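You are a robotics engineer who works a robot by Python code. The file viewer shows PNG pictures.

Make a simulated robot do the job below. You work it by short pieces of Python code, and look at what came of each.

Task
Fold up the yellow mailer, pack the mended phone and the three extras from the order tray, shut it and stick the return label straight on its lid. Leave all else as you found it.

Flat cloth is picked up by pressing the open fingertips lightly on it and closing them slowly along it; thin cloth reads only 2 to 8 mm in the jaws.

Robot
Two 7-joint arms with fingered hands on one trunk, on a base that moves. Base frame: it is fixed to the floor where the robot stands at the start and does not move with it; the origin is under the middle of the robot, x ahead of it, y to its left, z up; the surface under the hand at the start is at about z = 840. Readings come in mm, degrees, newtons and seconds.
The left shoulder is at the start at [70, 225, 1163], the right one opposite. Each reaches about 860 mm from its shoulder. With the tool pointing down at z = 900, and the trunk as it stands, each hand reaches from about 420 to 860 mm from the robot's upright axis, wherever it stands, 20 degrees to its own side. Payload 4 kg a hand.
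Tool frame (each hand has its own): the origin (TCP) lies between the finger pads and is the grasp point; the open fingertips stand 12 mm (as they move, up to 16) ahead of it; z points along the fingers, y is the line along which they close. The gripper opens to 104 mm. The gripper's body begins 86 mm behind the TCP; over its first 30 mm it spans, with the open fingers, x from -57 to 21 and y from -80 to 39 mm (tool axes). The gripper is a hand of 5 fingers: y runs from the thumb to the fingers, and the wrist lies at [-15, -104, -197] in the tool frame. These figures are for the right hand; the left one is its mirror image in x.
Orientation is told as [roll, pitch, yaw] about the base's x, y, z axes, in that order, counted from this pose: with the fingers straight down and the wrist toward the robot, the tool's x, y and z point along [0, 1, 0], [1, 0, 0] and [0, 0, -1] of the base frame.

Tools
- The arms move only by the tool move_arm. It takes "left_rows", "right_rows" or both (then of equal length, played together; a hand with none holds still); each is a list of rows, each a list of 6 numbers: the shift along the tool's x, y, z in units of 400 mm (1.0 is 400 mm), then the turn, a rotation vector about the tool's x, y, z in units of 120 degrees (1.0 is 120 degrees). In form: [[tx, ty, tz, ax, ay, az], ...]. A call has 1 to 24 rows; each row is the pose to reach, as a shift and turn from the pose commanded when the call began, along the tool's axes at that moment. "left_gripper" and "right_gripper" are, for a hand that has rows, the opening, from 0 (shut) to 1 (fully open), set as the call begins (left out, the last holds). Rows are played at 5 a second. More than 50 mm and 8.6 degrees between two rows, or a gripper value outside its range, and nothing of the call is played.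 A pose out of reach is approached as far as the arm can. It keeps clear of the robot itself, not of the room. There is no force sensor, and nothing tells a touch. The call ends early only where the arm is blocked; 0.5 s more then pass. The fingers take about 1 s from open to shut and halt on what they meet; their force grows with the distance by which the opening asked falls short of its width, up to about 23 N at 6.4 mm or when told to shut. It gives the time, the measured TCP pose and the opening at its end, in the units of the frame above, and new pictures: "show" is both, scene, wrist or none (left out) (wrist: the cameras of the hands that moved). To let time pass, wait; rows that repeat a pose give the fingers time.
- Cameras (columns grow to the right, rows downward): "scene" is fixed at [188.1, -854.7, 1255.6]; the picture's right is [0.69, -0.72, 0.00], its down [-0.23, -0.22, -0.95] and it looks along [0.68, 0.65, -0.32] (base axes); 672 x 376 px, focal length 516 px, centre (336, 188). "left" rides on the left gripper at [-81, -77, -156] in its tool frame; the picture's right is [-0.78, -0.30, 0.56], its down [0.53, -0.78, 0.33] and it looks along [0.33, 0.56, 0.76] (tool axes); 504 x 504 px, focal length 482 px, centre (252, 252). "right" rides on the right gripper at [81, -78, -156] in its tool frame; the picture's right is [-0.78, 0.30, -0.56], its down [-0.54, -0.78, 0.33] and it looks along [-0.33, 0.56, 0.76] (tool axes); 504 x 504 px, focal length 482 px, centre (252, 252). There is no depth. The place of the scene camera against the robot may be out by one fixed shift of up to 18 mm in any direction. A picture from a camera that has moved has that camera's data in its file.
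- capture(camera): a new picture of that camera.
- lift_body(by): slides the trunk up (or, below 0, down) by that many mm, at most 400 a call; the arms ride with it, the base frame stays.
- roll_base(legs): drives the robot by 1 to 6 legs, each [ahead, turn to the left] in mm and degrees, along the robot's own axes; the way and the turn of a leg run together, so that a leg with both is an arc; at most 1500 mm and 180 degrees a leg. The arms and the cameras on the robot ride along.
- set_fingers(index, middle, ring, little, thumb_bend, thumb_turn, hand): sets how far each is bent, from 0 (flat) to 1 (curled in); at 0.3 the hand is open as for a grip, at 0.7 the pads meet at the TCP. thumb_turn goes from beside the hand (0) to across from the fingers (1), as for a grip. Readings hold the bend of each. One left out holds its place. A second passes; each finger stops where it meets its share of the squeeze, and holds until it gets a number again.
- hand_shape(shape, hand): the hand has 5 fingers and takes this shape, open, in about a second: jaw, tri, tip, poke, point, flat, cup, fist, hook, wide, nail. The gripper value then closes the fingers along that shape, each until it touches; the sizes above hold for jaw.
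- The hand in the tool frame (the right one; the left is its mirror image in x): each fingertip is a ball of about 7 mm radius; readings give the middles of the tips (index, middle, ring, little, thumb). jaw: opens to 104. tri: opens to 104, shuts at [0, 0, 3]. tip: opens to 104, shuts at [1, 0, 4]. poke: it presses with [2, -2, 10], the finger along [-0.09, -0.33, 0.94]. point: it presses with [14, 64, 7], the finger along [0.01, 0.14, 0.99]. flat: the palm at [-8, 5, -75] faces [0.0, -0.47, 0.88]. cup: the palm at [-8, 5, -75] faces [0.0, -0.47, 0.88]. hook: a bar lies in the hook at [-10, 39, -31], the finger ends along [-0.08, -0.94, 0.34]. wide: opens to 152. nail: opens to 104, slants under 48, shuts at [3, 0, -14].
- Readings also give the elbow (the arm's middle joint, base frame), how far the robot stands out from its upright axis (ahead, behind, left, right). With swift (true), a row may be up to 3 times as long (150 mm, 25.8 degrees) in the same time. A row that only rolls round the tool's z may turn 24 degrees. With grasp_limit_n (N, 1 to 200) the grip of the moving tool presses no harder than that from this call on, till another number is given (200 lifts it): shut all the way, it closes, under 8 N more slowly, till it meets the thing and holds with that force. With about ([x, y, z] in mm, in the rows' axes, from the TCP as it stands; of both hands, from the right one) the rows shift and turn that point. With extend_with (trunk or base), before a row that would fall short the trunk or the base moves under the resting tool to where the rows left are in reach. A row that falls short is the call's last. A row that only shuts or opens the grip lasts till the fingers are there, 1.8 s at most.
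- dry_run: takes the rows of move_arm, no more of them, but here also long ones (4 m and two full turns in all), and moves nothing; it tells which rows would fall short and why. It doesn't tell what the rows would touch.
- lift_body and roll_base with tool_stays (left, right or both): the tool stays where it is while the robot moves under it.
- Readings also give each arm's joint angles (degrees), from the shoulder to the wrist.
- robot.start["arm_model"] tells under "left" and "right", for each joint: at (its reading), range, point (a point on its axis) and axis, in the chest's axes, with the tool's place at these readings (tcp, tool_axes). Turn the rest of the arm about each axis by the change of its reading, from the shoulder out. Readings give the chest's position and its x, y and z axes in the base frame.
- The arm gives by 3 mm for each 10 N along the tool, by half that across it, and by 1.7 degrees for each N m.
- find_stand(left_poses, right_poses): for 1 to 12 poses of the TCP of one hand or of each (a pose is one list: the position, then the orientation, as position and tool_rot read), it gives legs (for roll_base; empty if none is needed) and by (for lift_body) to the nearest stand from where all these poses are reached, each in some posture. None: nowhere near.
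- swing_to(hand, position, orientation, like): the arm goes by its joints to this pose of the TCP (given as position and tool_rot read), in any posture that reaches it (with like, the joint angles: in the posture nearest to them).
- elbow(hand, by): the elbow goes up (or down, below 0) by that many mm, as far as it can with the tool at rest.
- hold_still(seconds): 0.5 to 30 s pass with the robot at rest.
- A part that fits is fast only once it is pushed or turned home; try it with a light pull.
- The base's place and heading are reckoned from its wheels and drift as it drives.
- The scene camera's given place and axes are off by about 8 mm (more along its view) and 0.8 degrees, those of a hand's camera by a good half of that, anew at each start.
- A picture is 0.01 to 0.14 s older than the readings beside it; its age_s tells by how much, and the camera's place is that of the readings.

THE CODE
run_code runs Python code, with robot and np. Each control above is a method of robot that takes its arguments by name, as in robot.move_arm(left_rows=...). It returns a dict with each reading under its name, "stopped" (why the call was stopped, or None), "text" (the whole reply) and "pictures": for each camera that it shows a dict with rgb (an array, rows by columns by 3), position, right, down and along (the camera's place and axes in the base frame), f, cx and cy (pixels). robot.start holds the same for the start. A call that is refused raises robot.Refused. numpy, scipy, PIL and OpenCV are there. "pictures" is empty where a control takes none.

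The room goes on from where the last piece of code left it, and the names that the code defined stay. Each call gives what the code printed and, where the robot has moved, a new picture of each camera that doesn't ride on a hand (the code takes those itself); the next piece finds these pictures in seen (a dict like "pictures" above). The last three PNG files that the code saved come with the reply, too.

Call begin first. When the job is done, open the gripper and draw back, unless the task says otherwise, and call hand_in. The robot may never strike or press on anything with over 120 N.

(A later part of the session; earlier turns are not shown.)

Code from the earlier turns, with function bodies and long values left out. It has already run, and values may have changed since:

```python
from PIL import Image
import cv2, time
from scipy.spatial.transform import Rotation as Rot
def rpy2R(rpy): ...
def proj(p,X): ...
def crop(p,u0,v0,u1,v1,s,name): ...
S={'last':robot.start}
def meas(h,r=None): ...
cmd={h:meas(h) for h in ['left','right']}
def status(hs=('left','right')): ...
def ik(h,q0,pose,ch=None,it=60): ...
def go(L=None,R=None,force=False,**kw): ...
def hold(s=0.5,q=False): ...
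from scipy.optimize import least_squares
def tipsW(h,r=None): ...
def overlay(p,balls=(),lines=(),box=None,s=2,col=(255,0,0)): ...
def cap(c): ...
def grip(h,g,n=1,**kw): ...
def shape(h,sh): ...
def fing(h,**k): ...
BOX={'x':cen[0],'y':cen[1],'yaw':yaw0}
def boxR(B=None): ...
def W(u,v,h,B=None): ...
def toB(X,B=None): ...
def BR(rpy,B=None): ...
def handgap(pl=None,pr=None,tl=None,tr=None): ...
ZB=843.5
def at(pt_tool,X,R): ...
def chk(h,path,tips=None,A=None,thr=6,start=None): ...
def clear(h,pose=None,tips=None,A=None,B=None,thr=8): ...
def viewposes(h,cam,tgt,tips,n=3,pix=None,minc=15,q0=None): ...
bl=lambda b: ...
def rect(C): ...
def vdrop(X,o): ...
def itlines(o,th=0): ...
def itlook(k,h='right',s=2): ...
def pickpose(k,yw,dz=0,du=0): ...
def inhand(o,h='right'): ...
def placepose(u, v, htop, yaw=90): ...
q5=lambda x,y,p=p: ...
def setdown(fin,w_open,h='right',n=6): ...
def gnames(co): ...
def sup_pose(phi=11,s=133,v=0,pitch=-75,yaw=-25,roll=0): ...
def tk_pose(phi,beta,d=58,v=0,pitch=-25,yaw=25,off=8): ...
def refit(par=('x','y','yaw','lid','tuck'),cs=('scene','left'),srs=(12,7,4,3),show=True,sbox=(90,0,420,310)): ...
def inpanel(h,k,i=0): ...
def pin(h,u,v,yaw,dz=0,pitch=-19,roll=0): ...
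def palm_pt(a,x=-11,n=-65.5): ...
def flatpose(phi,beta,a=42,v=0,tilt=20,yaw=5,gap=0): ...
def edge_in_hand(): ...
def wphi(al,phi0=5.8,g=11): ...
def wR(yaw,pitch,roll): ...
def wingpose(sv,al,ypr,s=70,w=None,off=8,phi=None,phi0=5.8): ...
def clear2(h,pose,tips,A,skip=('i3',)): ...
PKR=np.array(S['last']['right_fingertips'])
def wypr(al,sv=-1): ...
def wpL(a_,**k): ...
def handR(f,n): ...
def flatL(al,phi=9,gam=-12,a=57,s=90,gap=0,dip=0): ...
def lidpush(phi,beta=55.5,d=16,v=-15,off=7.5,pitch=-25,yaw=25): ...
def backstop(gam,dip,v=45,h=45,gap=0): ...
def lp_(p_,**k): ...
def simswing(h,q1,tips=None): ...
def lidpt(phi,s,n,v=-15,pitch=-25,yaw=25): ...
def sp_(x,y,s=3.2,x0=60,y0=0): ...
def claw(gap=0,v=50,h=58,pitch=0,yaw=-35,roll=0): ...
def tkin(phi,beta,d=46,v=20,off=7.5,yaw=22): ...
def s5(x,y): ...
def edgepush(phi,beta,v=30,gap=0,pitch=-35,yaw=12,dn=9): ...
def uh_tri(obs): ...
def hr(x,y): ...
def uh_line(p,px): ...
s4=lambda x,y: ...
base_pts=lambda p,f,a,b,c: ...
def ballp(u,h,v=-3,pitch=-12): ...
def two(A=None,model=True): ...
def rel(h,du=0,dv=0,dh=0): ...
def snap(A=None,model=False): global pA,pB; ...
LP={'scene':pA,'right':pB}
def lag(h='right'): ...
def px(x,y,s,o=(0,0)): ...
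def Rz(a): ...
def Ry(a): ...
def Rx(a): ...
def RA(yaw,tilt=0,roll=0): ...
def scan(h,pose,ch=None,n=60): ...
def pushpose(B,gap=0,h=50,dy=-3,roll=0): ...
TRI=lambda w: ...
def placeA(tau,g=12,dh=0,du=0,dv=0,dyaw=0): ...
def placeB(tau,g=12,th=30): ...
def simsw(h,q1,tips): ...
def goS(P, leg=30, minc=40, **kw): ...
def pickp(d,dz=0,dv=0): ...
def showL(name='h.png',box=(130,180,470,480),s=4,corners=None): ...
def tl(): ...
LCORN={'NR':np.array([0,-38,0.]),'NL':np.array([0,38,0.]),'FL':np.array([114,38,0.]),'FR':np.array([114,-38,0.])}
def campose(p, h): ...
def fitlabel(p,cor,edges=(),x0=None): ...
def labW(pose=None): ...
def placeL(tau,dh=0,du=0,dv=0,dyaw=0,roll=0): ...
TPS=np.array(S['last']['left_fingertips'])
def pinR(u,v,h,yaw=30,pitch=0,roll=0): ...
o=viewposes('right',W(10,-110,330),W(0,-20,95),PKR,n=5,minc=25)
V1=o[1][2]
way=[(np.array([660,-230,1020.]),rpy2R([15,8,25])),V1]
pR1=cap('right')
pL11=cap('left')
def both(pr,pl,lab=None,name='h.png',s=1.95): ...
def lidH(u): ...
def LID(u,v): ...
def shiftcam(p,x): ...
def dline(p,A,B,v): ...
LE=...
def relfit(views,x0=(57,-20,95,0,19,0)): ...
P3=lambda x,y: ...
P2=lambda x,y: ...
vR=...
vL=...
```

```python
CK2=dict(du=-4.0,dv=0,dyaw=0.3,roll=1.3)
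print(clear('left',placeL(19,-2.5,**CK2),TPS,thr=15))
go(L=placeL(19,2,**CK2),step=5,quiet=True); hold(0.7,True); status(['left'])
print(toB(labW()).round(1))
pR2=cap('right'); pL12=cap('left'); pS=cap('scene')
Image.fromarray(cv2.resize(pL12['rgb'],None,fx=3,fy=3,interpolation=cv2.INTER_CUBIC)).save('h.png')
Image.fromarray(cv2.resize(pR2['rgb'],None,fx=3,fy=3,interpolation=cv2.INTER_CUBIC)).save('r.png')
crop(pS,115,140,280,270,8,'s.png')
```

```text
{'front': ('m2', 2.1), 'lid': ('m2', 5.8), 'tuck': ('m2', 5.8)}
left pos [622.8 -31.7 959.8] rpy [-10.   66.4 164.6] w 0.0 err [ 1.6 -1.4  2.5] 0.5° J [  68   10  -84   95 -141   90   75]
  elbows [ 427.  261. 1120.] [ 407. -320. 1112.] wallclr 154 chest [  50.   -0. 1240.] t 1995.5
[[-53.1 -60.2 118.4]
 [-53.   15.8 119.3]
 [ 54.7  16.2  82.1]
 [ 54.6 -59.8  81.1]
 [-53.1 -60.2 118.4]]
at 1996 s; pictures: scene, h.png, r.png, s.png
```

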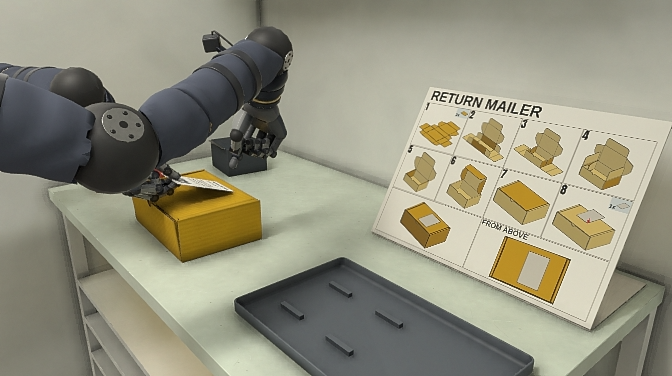

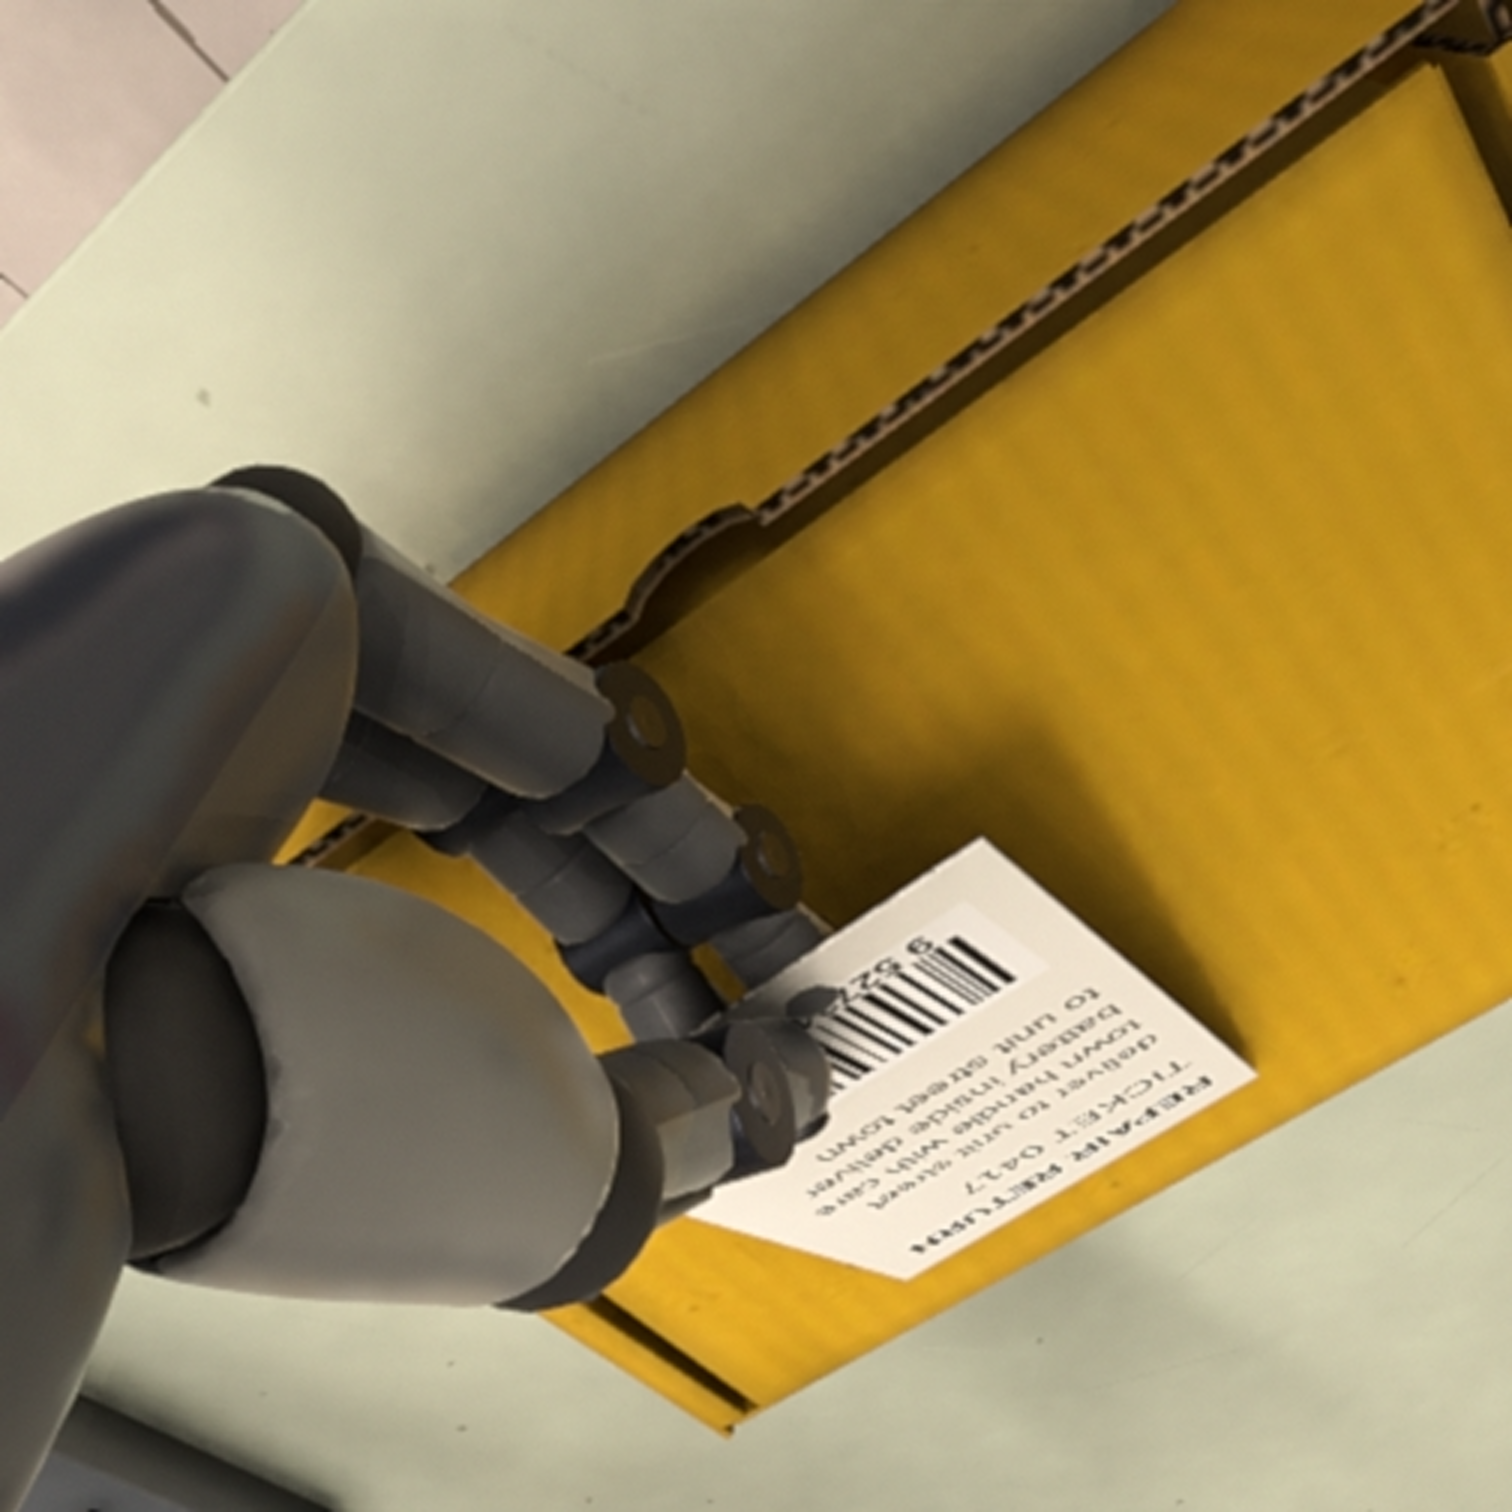

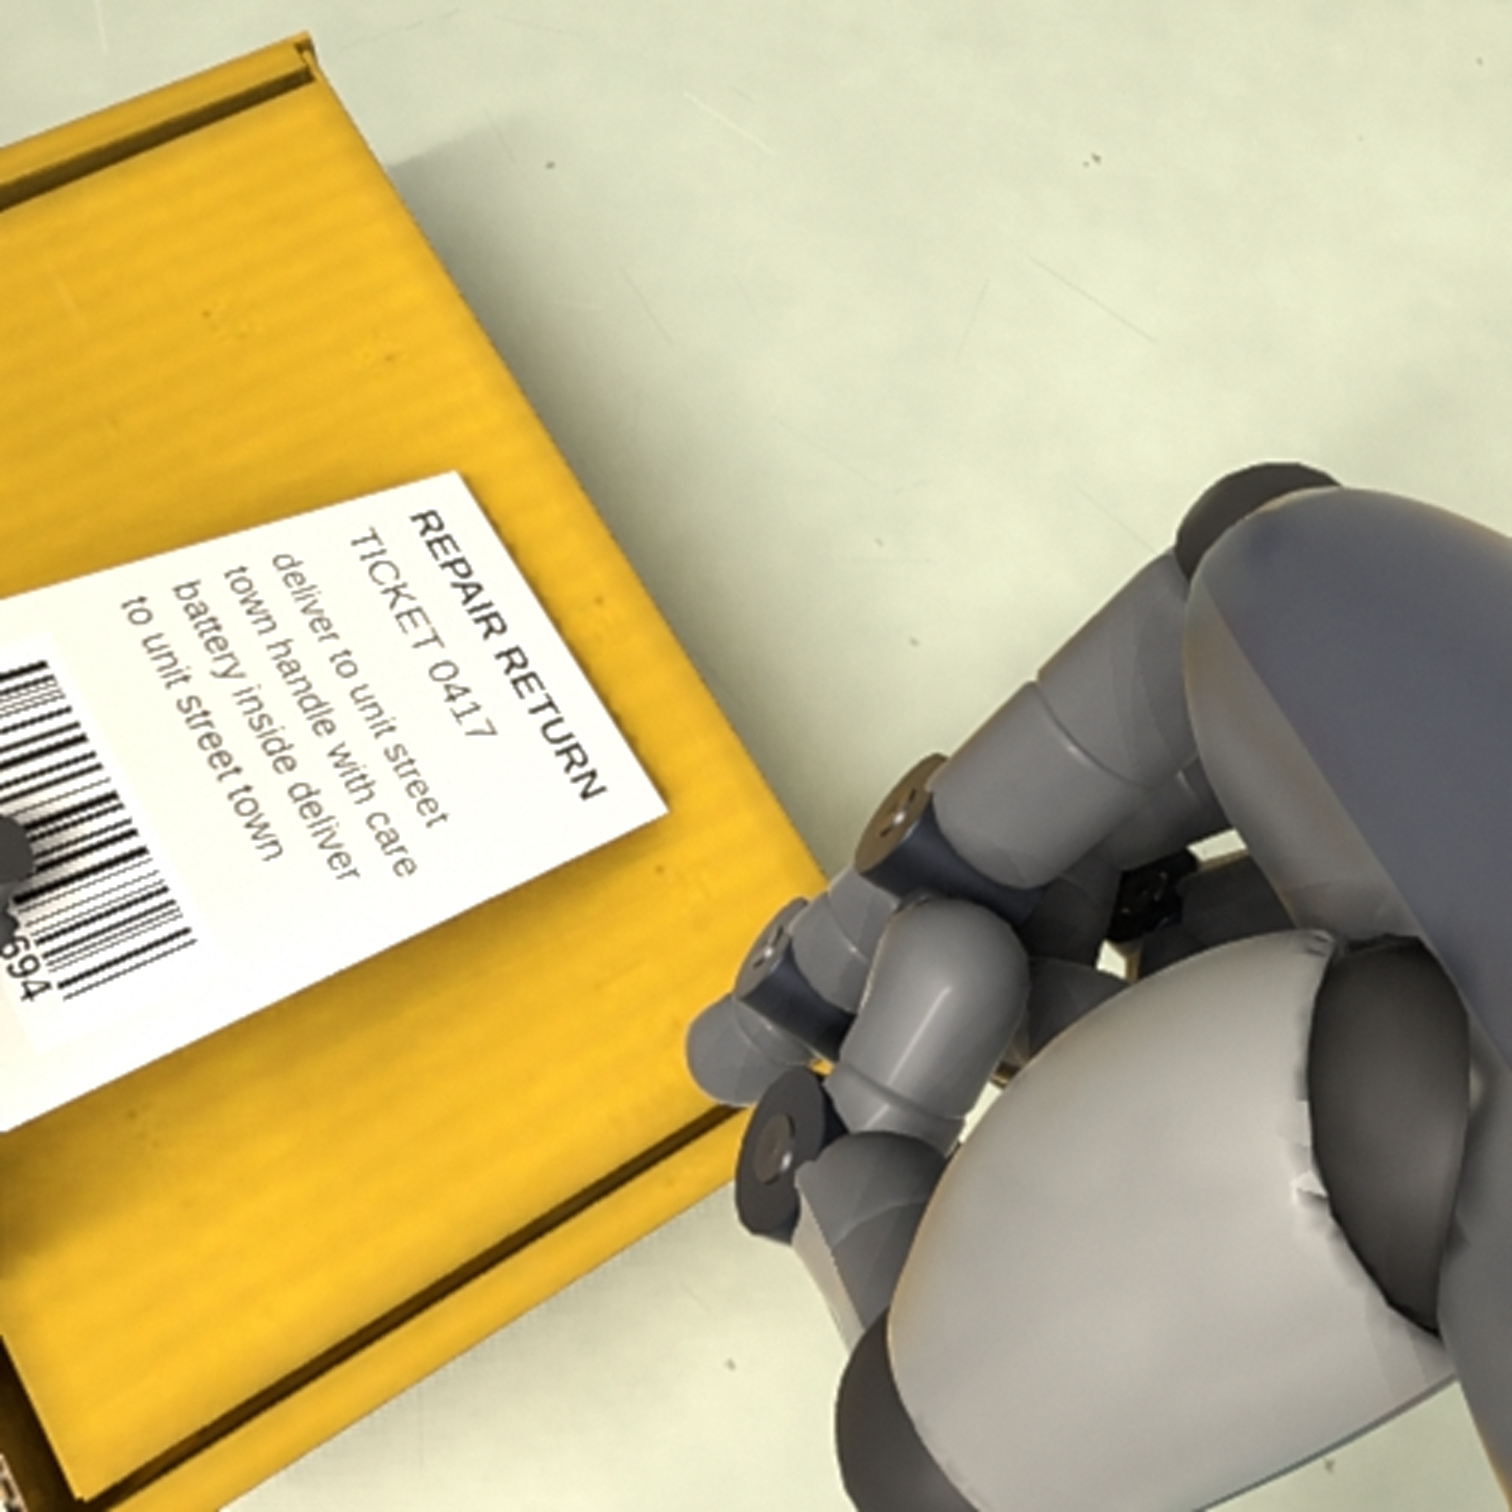

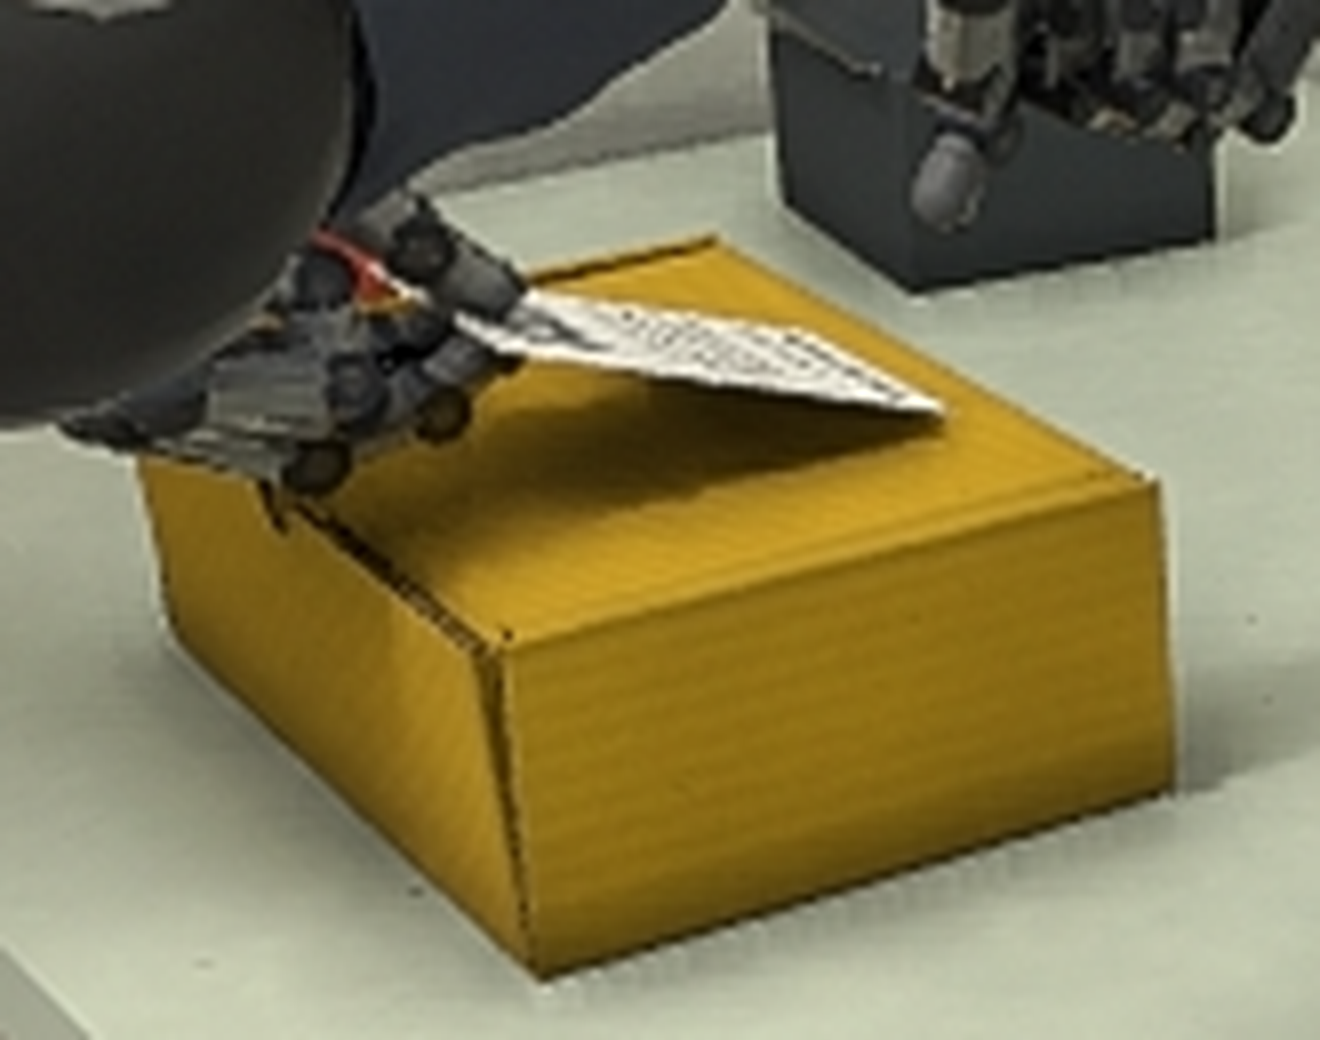

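```python
vR2=(pR2,{'FL':P3(456,470),'FR':P3(668,809)},[('FL','NL',P3(0,600)),('FR','NR',P3(3,1131))],vR[3])
vL2=(pL12,{'NL':P3(982,835),'FL':P3(1258,1074),'FR':P3(906,1281)},[('FR','NR',P3(690,1214)),('NL','NR',P3(835,930))],
    [('back',P3(1511,1003)),('back',P3(760,1413)),('front',P3(1428,62)),('front',P3(660,637)),('front',P3(355,862)),('left',P3(1438,68)),('left',P3(1511,228)),('right',P3(752,1412)),('right',P3(590,1303))])
x=relfit([vR2,vL2],(57,-20,80,0,19,0))
# ortho view on the lid plane, box-aligned
def boxortho(p,h=77.3,s=5,U=(-95,95),V=(-130,130)):
    uu=U[1]-np.arange(int((U[1]-U[0])*s))/s; vv=V[1]-np.arange(int((V[1]-V[0])*s))/s
    G=np.stack(np.broadcast_arrays(uu[:,None],vv[None,:],np.array(h,float)),-1); X=np.array([BOX['x'],BOX['y'],ZB])+G@boxR(BOX).T
    uv=proj(p,X).astype(np.float32); return cv2.remap(p['rgb'],uv[...,0],uv[...,1],cv2.INTER_CUBIC)
def edge_fit(p,h=77.3):
    im=boxortho(p,h).astype(float); return im
Image.fromarray(boxortho(pR2,78)).save('r.png')
```

```text
far mid u,v,h [ 57.9 -20.4  80.3] yaw,tilt,roll [ 0.2 19.6 -0.6] cams [ 3.6  4.5 -0.5 -0.8  0.2 -0.   3.3  4.  -5.8 -0.5 -0.4  0. ] rms 0.58
at 1996 s; pictures: r.png
```

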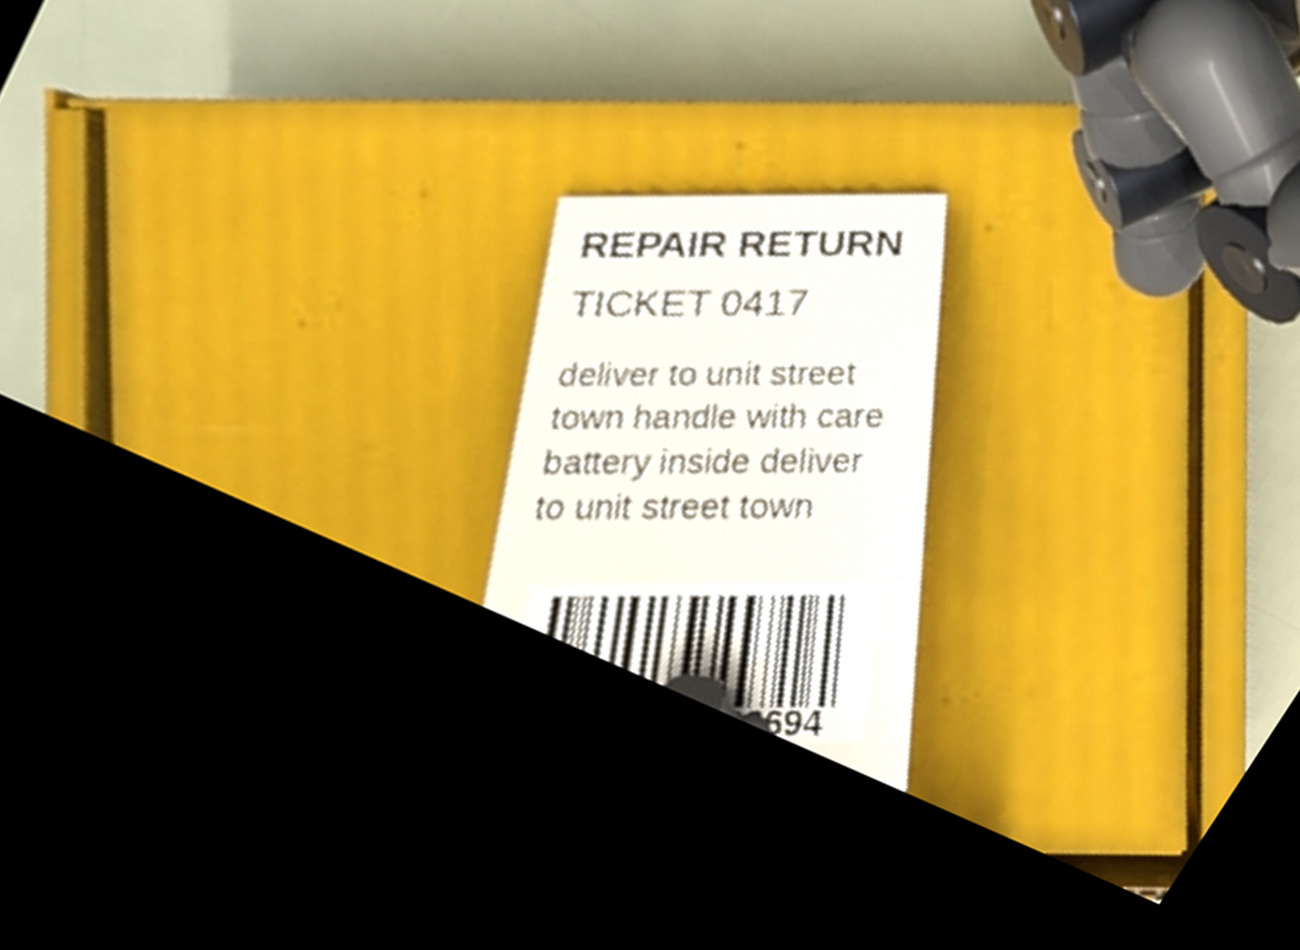

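```python
CK2['dyaw']=-0.2
go(L=placeL(19,-1.2,**CK2),step=2,quiet=True); hold(0.5,True); status(['left']); print(toB(labW()).round(1))
pR3=cap('right'); Image.fromarray(boxortho(pR3,78)).save('r.png')
PN=dict(yaw=38,pitch=10,roll=8)
way=[pinR(52,-45,135,**PN),pinR(50,-20.6,105,**PN)]
print(chk('right',way+[pinR(50,-20.6,84,**PN)],PKR,thr=15))
go(R=way,step=15,quiet=True); hold(0.5,True); print(lag(),toB(tipsW('right')[0]).round(1))
pR4=cap('right'); pL13=cap('left'); both(pR4,pL13)
```

```text
left pos [623.9 -31.8 955.3] rpy [-11.1  66.7 163.3] w 0.0 err [ 2.6 -2.3  1.2] 0.4° J [  68   10  -85   95 -142   90   75]
  elbows [ 426.  263. 1118.] [ 407. -320. 1112.] wallclr 152 chest [  50.   -0. 1240.] t 1996.8
[[-52.2 -60.1 113.6]
 [-51.7  15.9 115.1]
 [ 56.2  16.   78.5]
 [ 55.8 -60.   77. ]
 [-52.2 -60.1 113.6]]
{'hand': (56, 't3', 't1'), 'lid': ('i3', -0.1), 'back': ('i2', 12.4)}
[ 3.5 -1.2 -2.1] [ 52.7 -22.7 104. ]
at 1999 s; pictures: scene, r.png, h.png
```

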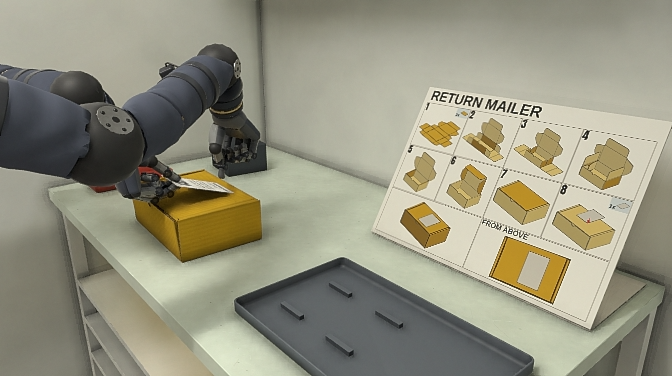

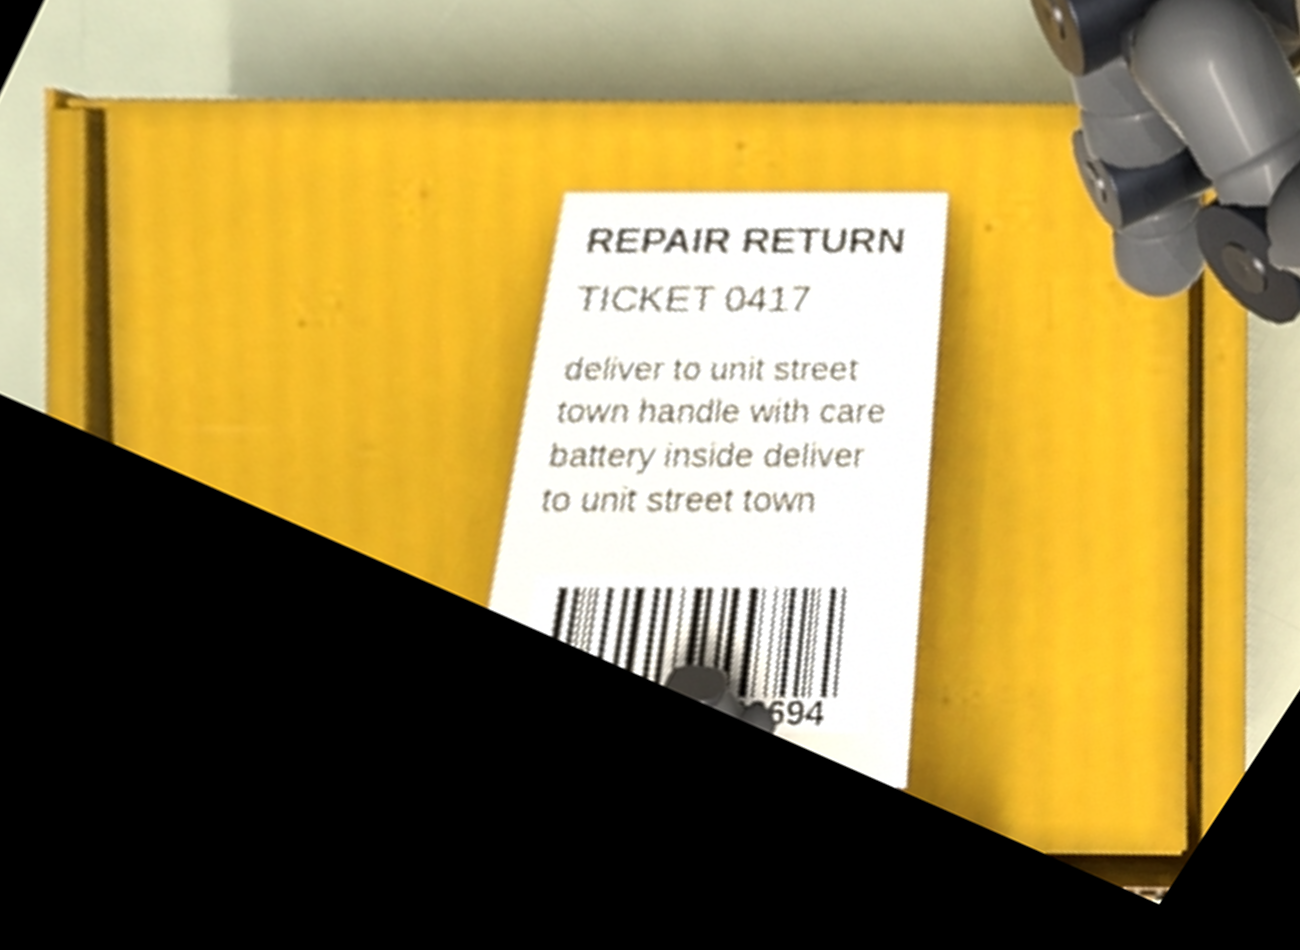

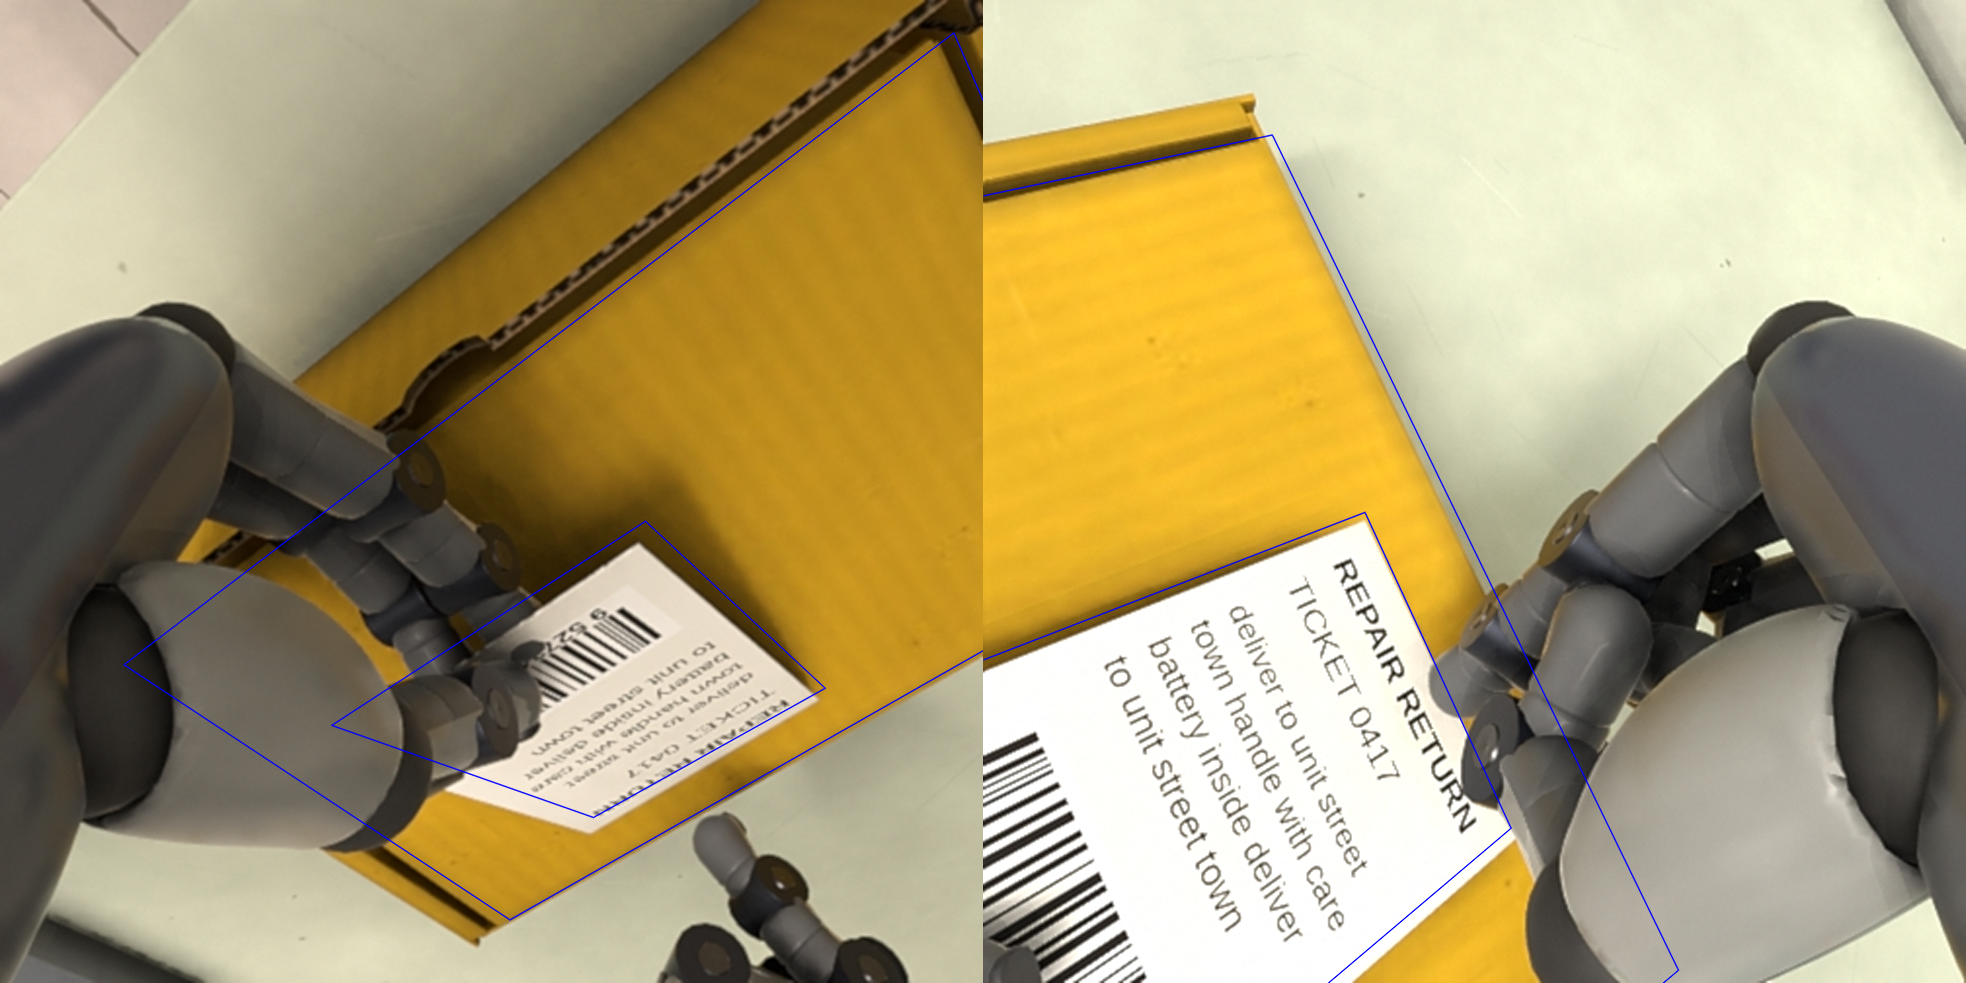

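```python
go(R=pinR(47.5,-20,94,**PN),step=4,quiet=True); hold(0.5,True); print(lag(),toB(tipsW('right')[0]).round(1))
b=toB(tipsW('right')[0])
go(R=rel('right',np.clip(50-b[0],-2,2),0,-3),step=2,quiet=True); hold(0.5,True); print(lag(),toB(tipsW('right')[0]).round(1))
pR4=cap('right'); pL13=cap('left')
def zoom2(pl,pr,name='h.png'):
    a=overlay(pl,lines=[],box=(200,240,460,490),s=3.8); b=overlay(pr,lines=[],box=(60,220,320,470),s=3.8); Image.fromarray(np.hstack([a,b])).save(name)
zoom2(pL13,pR4)
```

```text
[ 2.6 -2.2 -3.9] [ 49.3 -23.2  91.2]
[ 0.8 -0.9 -1.3] [ 48.2 -21.8  90.8]
at 2002 s; pictures: scene, h.png
```

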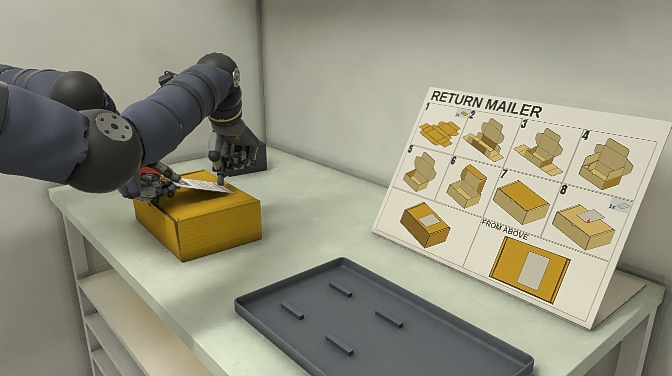

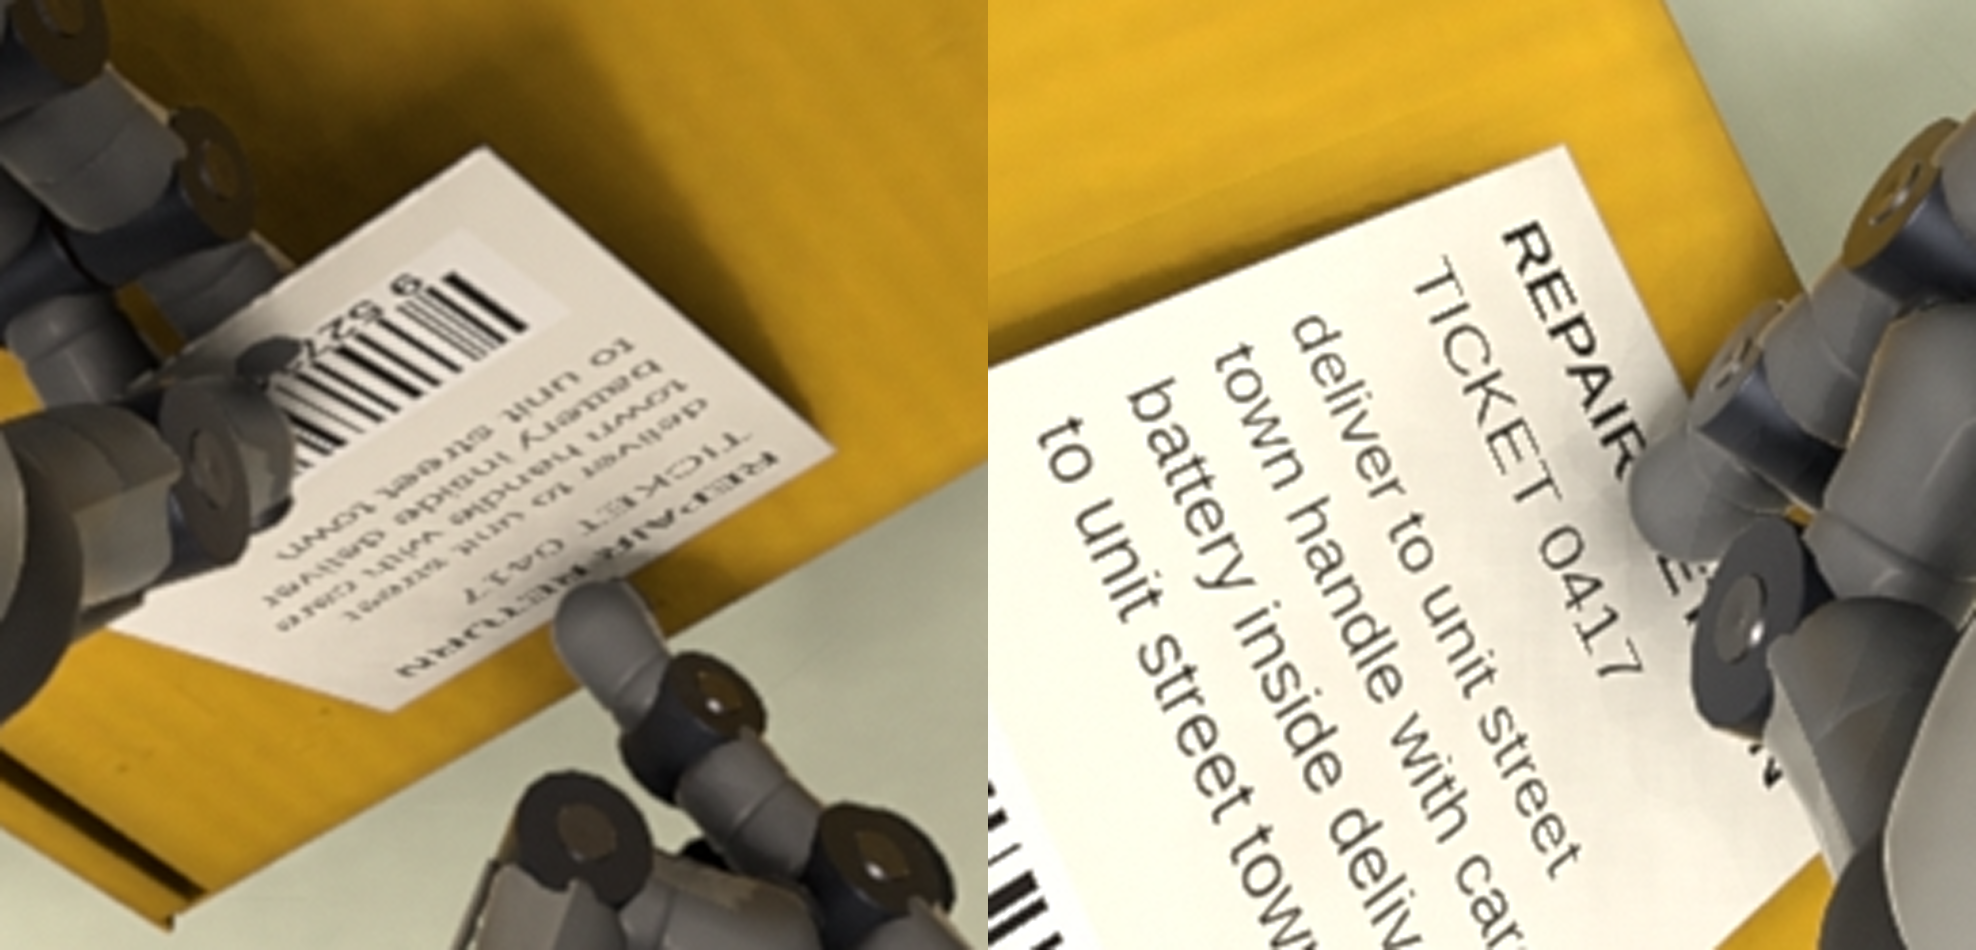

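```python
def st(): print('lag',lag(),'ball',toB(tipsW('right')[0]).round(1),'tip',S['last']['right_fingertips'][0],'cmdh',toB(cmd['right'][0]+cmd['right'][1]@PKR[0]).round(1))
go(R=rel('right',1.2,0.5,-2.5),step=2,quiet=True); hold(0.5,True); st()
go(R=rel('right',0,0,-2),step=2,quiet=True); hold(0.5,True); st()
go(R=rel('right',0,0,-1.5),step=2,quiet=True); hold(0.5,True); st()
pR4=cap('right'); pL13=cap('left'); zoom2(pL13,pR4)
Image.fromarray(boxortho(pR4,78)).save('r.png')
```

```text
lag [ 1.2 -1.4 -3.1] ball [ 50.7 -21.2  86.2] tip [2.7, 0.6, 2.9] cmdh [ 49.4 -19.5  88.5]
lag [ 2.9 -0.3 -0.8] ball [ 51.7 -22.4  86.6] tip [1.3, -1.3, 3.0] cmdh [ 49.4 -19.5  86.5]
lag [1.6 0.9 1. ] ball [ 52.5 -19.5  86.8] tip [1.4, 1.3, 2.6] cmdh [ 49.4 -19.5  85. ]
at 2005 s; pictures: scene, h.png, r.png
```

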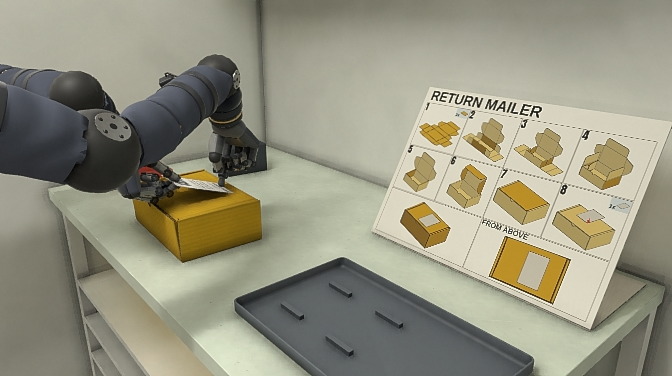

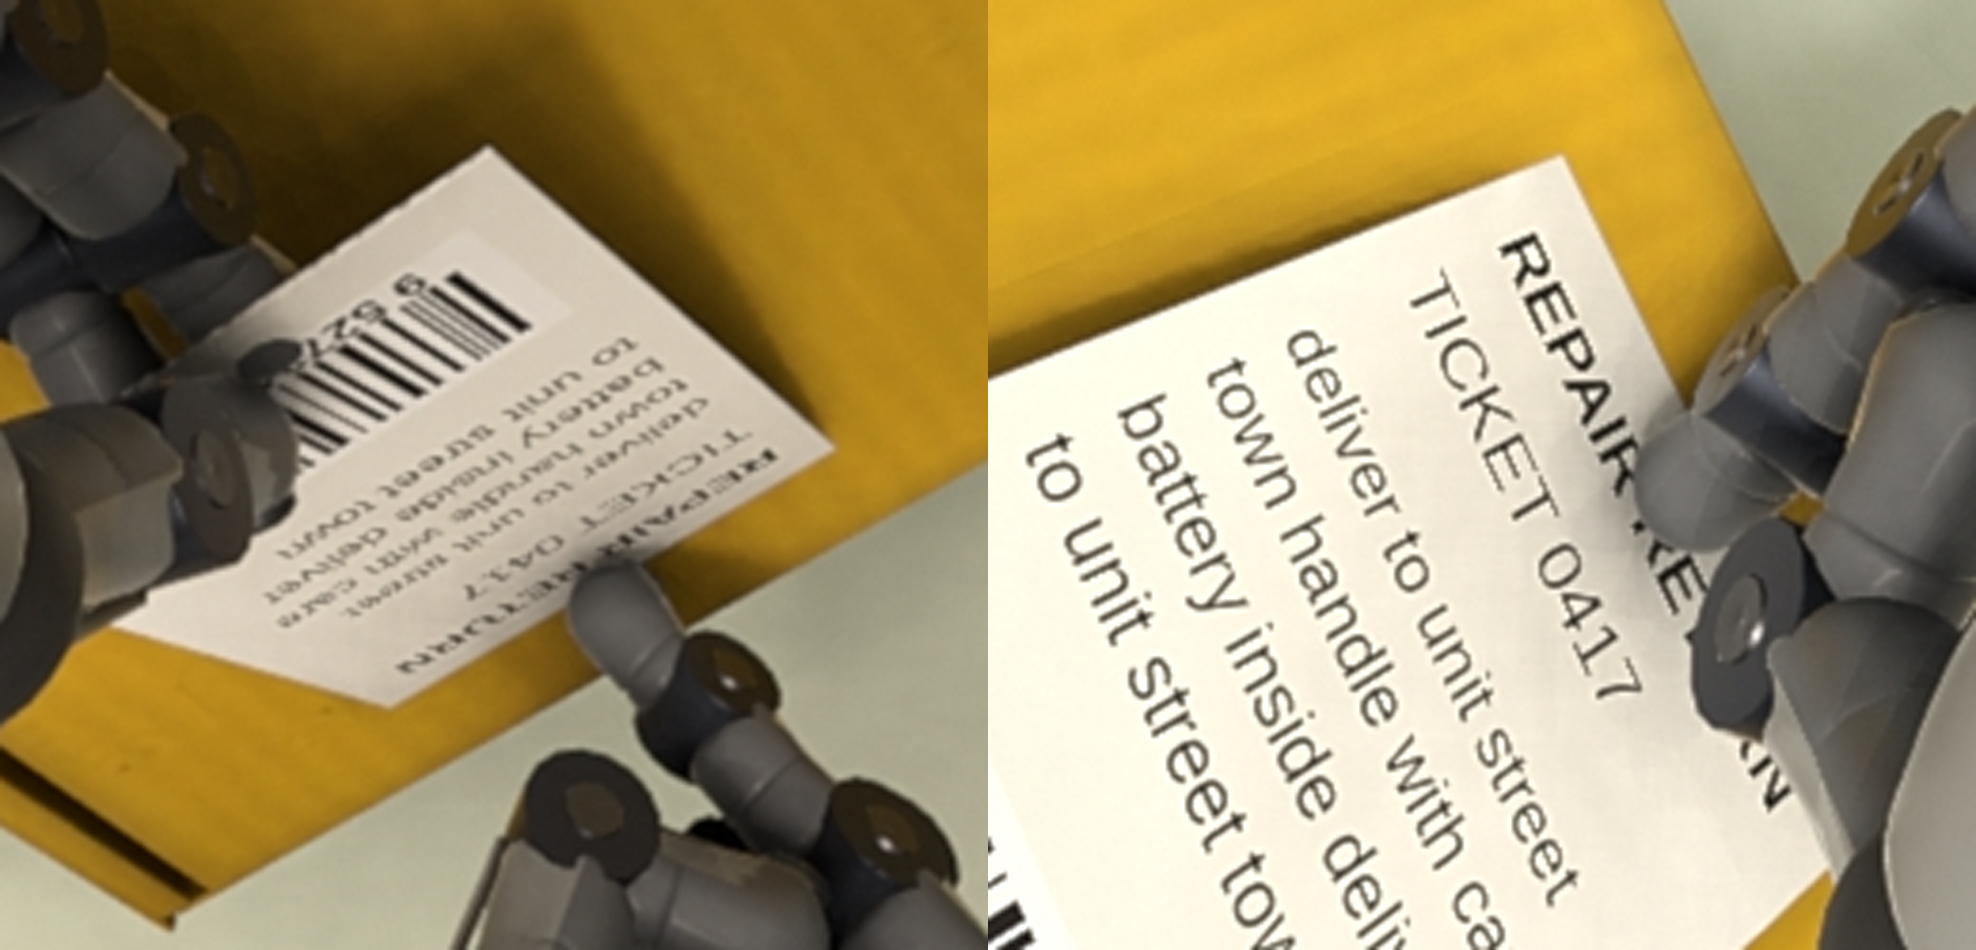

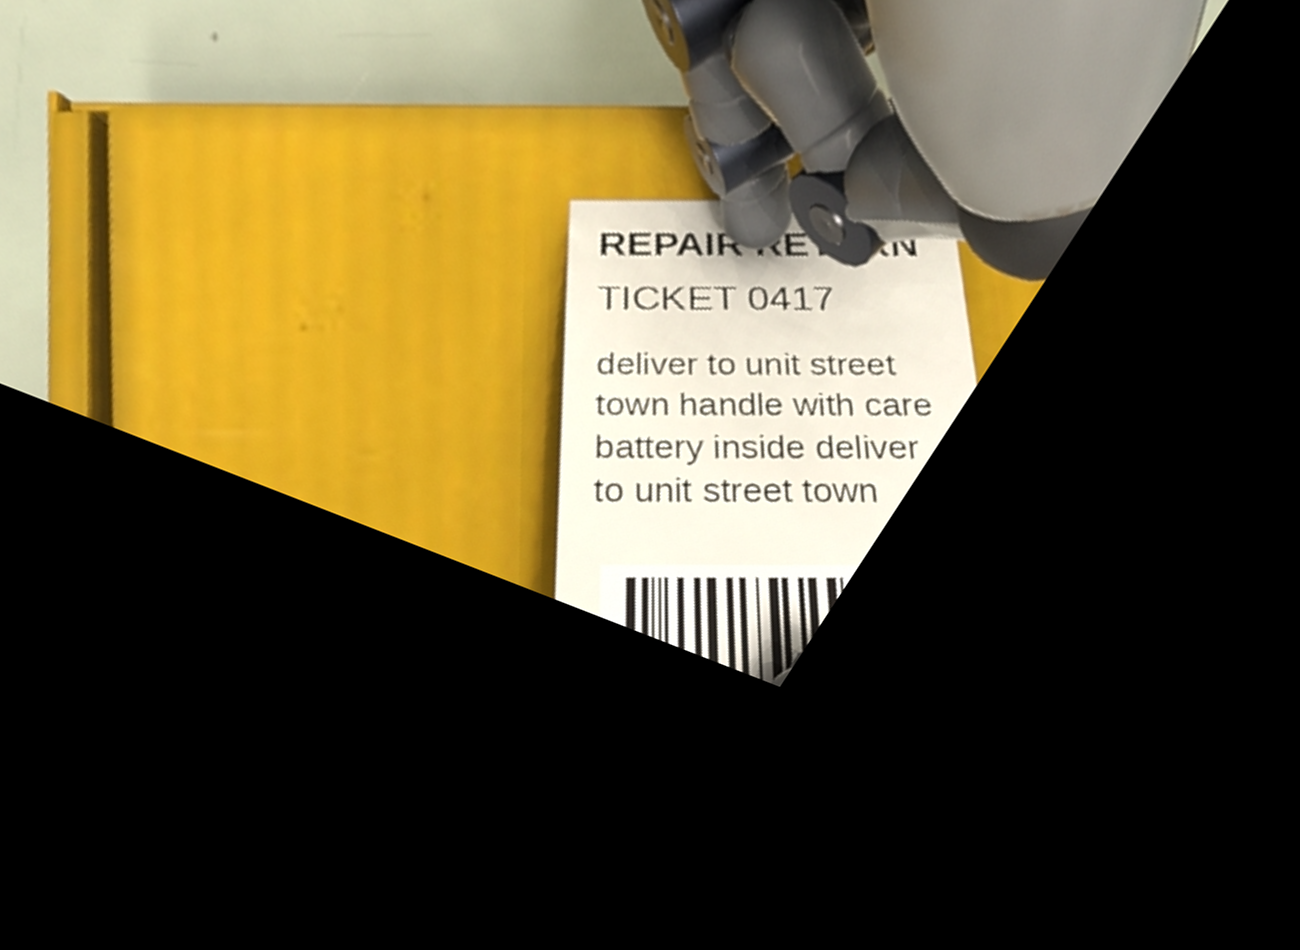

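```python
print(S['last']['left_bend'])
fing('left',thumb_bend=0.55,thumb_turn=1.0); hold(0.5,True); print(S['last']['left_fingertips'],S['last']['left_bend']); st()
pR4=cap('right'); pL13=cap('left'); zoom2(pL13,pR4)
pS=cap('scene'); crop(pS,115,140,280,270,8,'s.png')
TPS=np.array(S['last']['left_fingertips'])
print(clear('left',thr=15)); print(chk('left',[rel('left',-15,0,1),rel('left',-45,0,3)],TPS,thr=15,start=meas('left')))
```

```text
[0.7, 0.71, 1.0, 1.0, 0.7, 1.0]
[[-9.4, 4.4, 3.9], [7.8, 3.8, 3.8], [24.8, -4.6, -65.6], [35.9, -5.4, -70.2], [0.5, -26.8, 3.9]] [0.7, 0.71, 1.0, 1.0, 0.59, 1.0]
lag [3.  0.2 0.6] ball [ 53.9 -20.3  86.4] tip [1.4, 1.3, 2.6] cmdh [ 49.4 -19.5  85. ]
{'front': ('m1', 6.7), 'lid': ('m2', 9.6), 'tuck': ('m2', 9.6)}
{'front': ('m2', 6.7), 'lid': ('m2', 10.5), 'tuck': ('m2', 10.6), 'hand': (48, 't3', 't1')}
at 2007 s; pictures: scene, h.png, s.png
```

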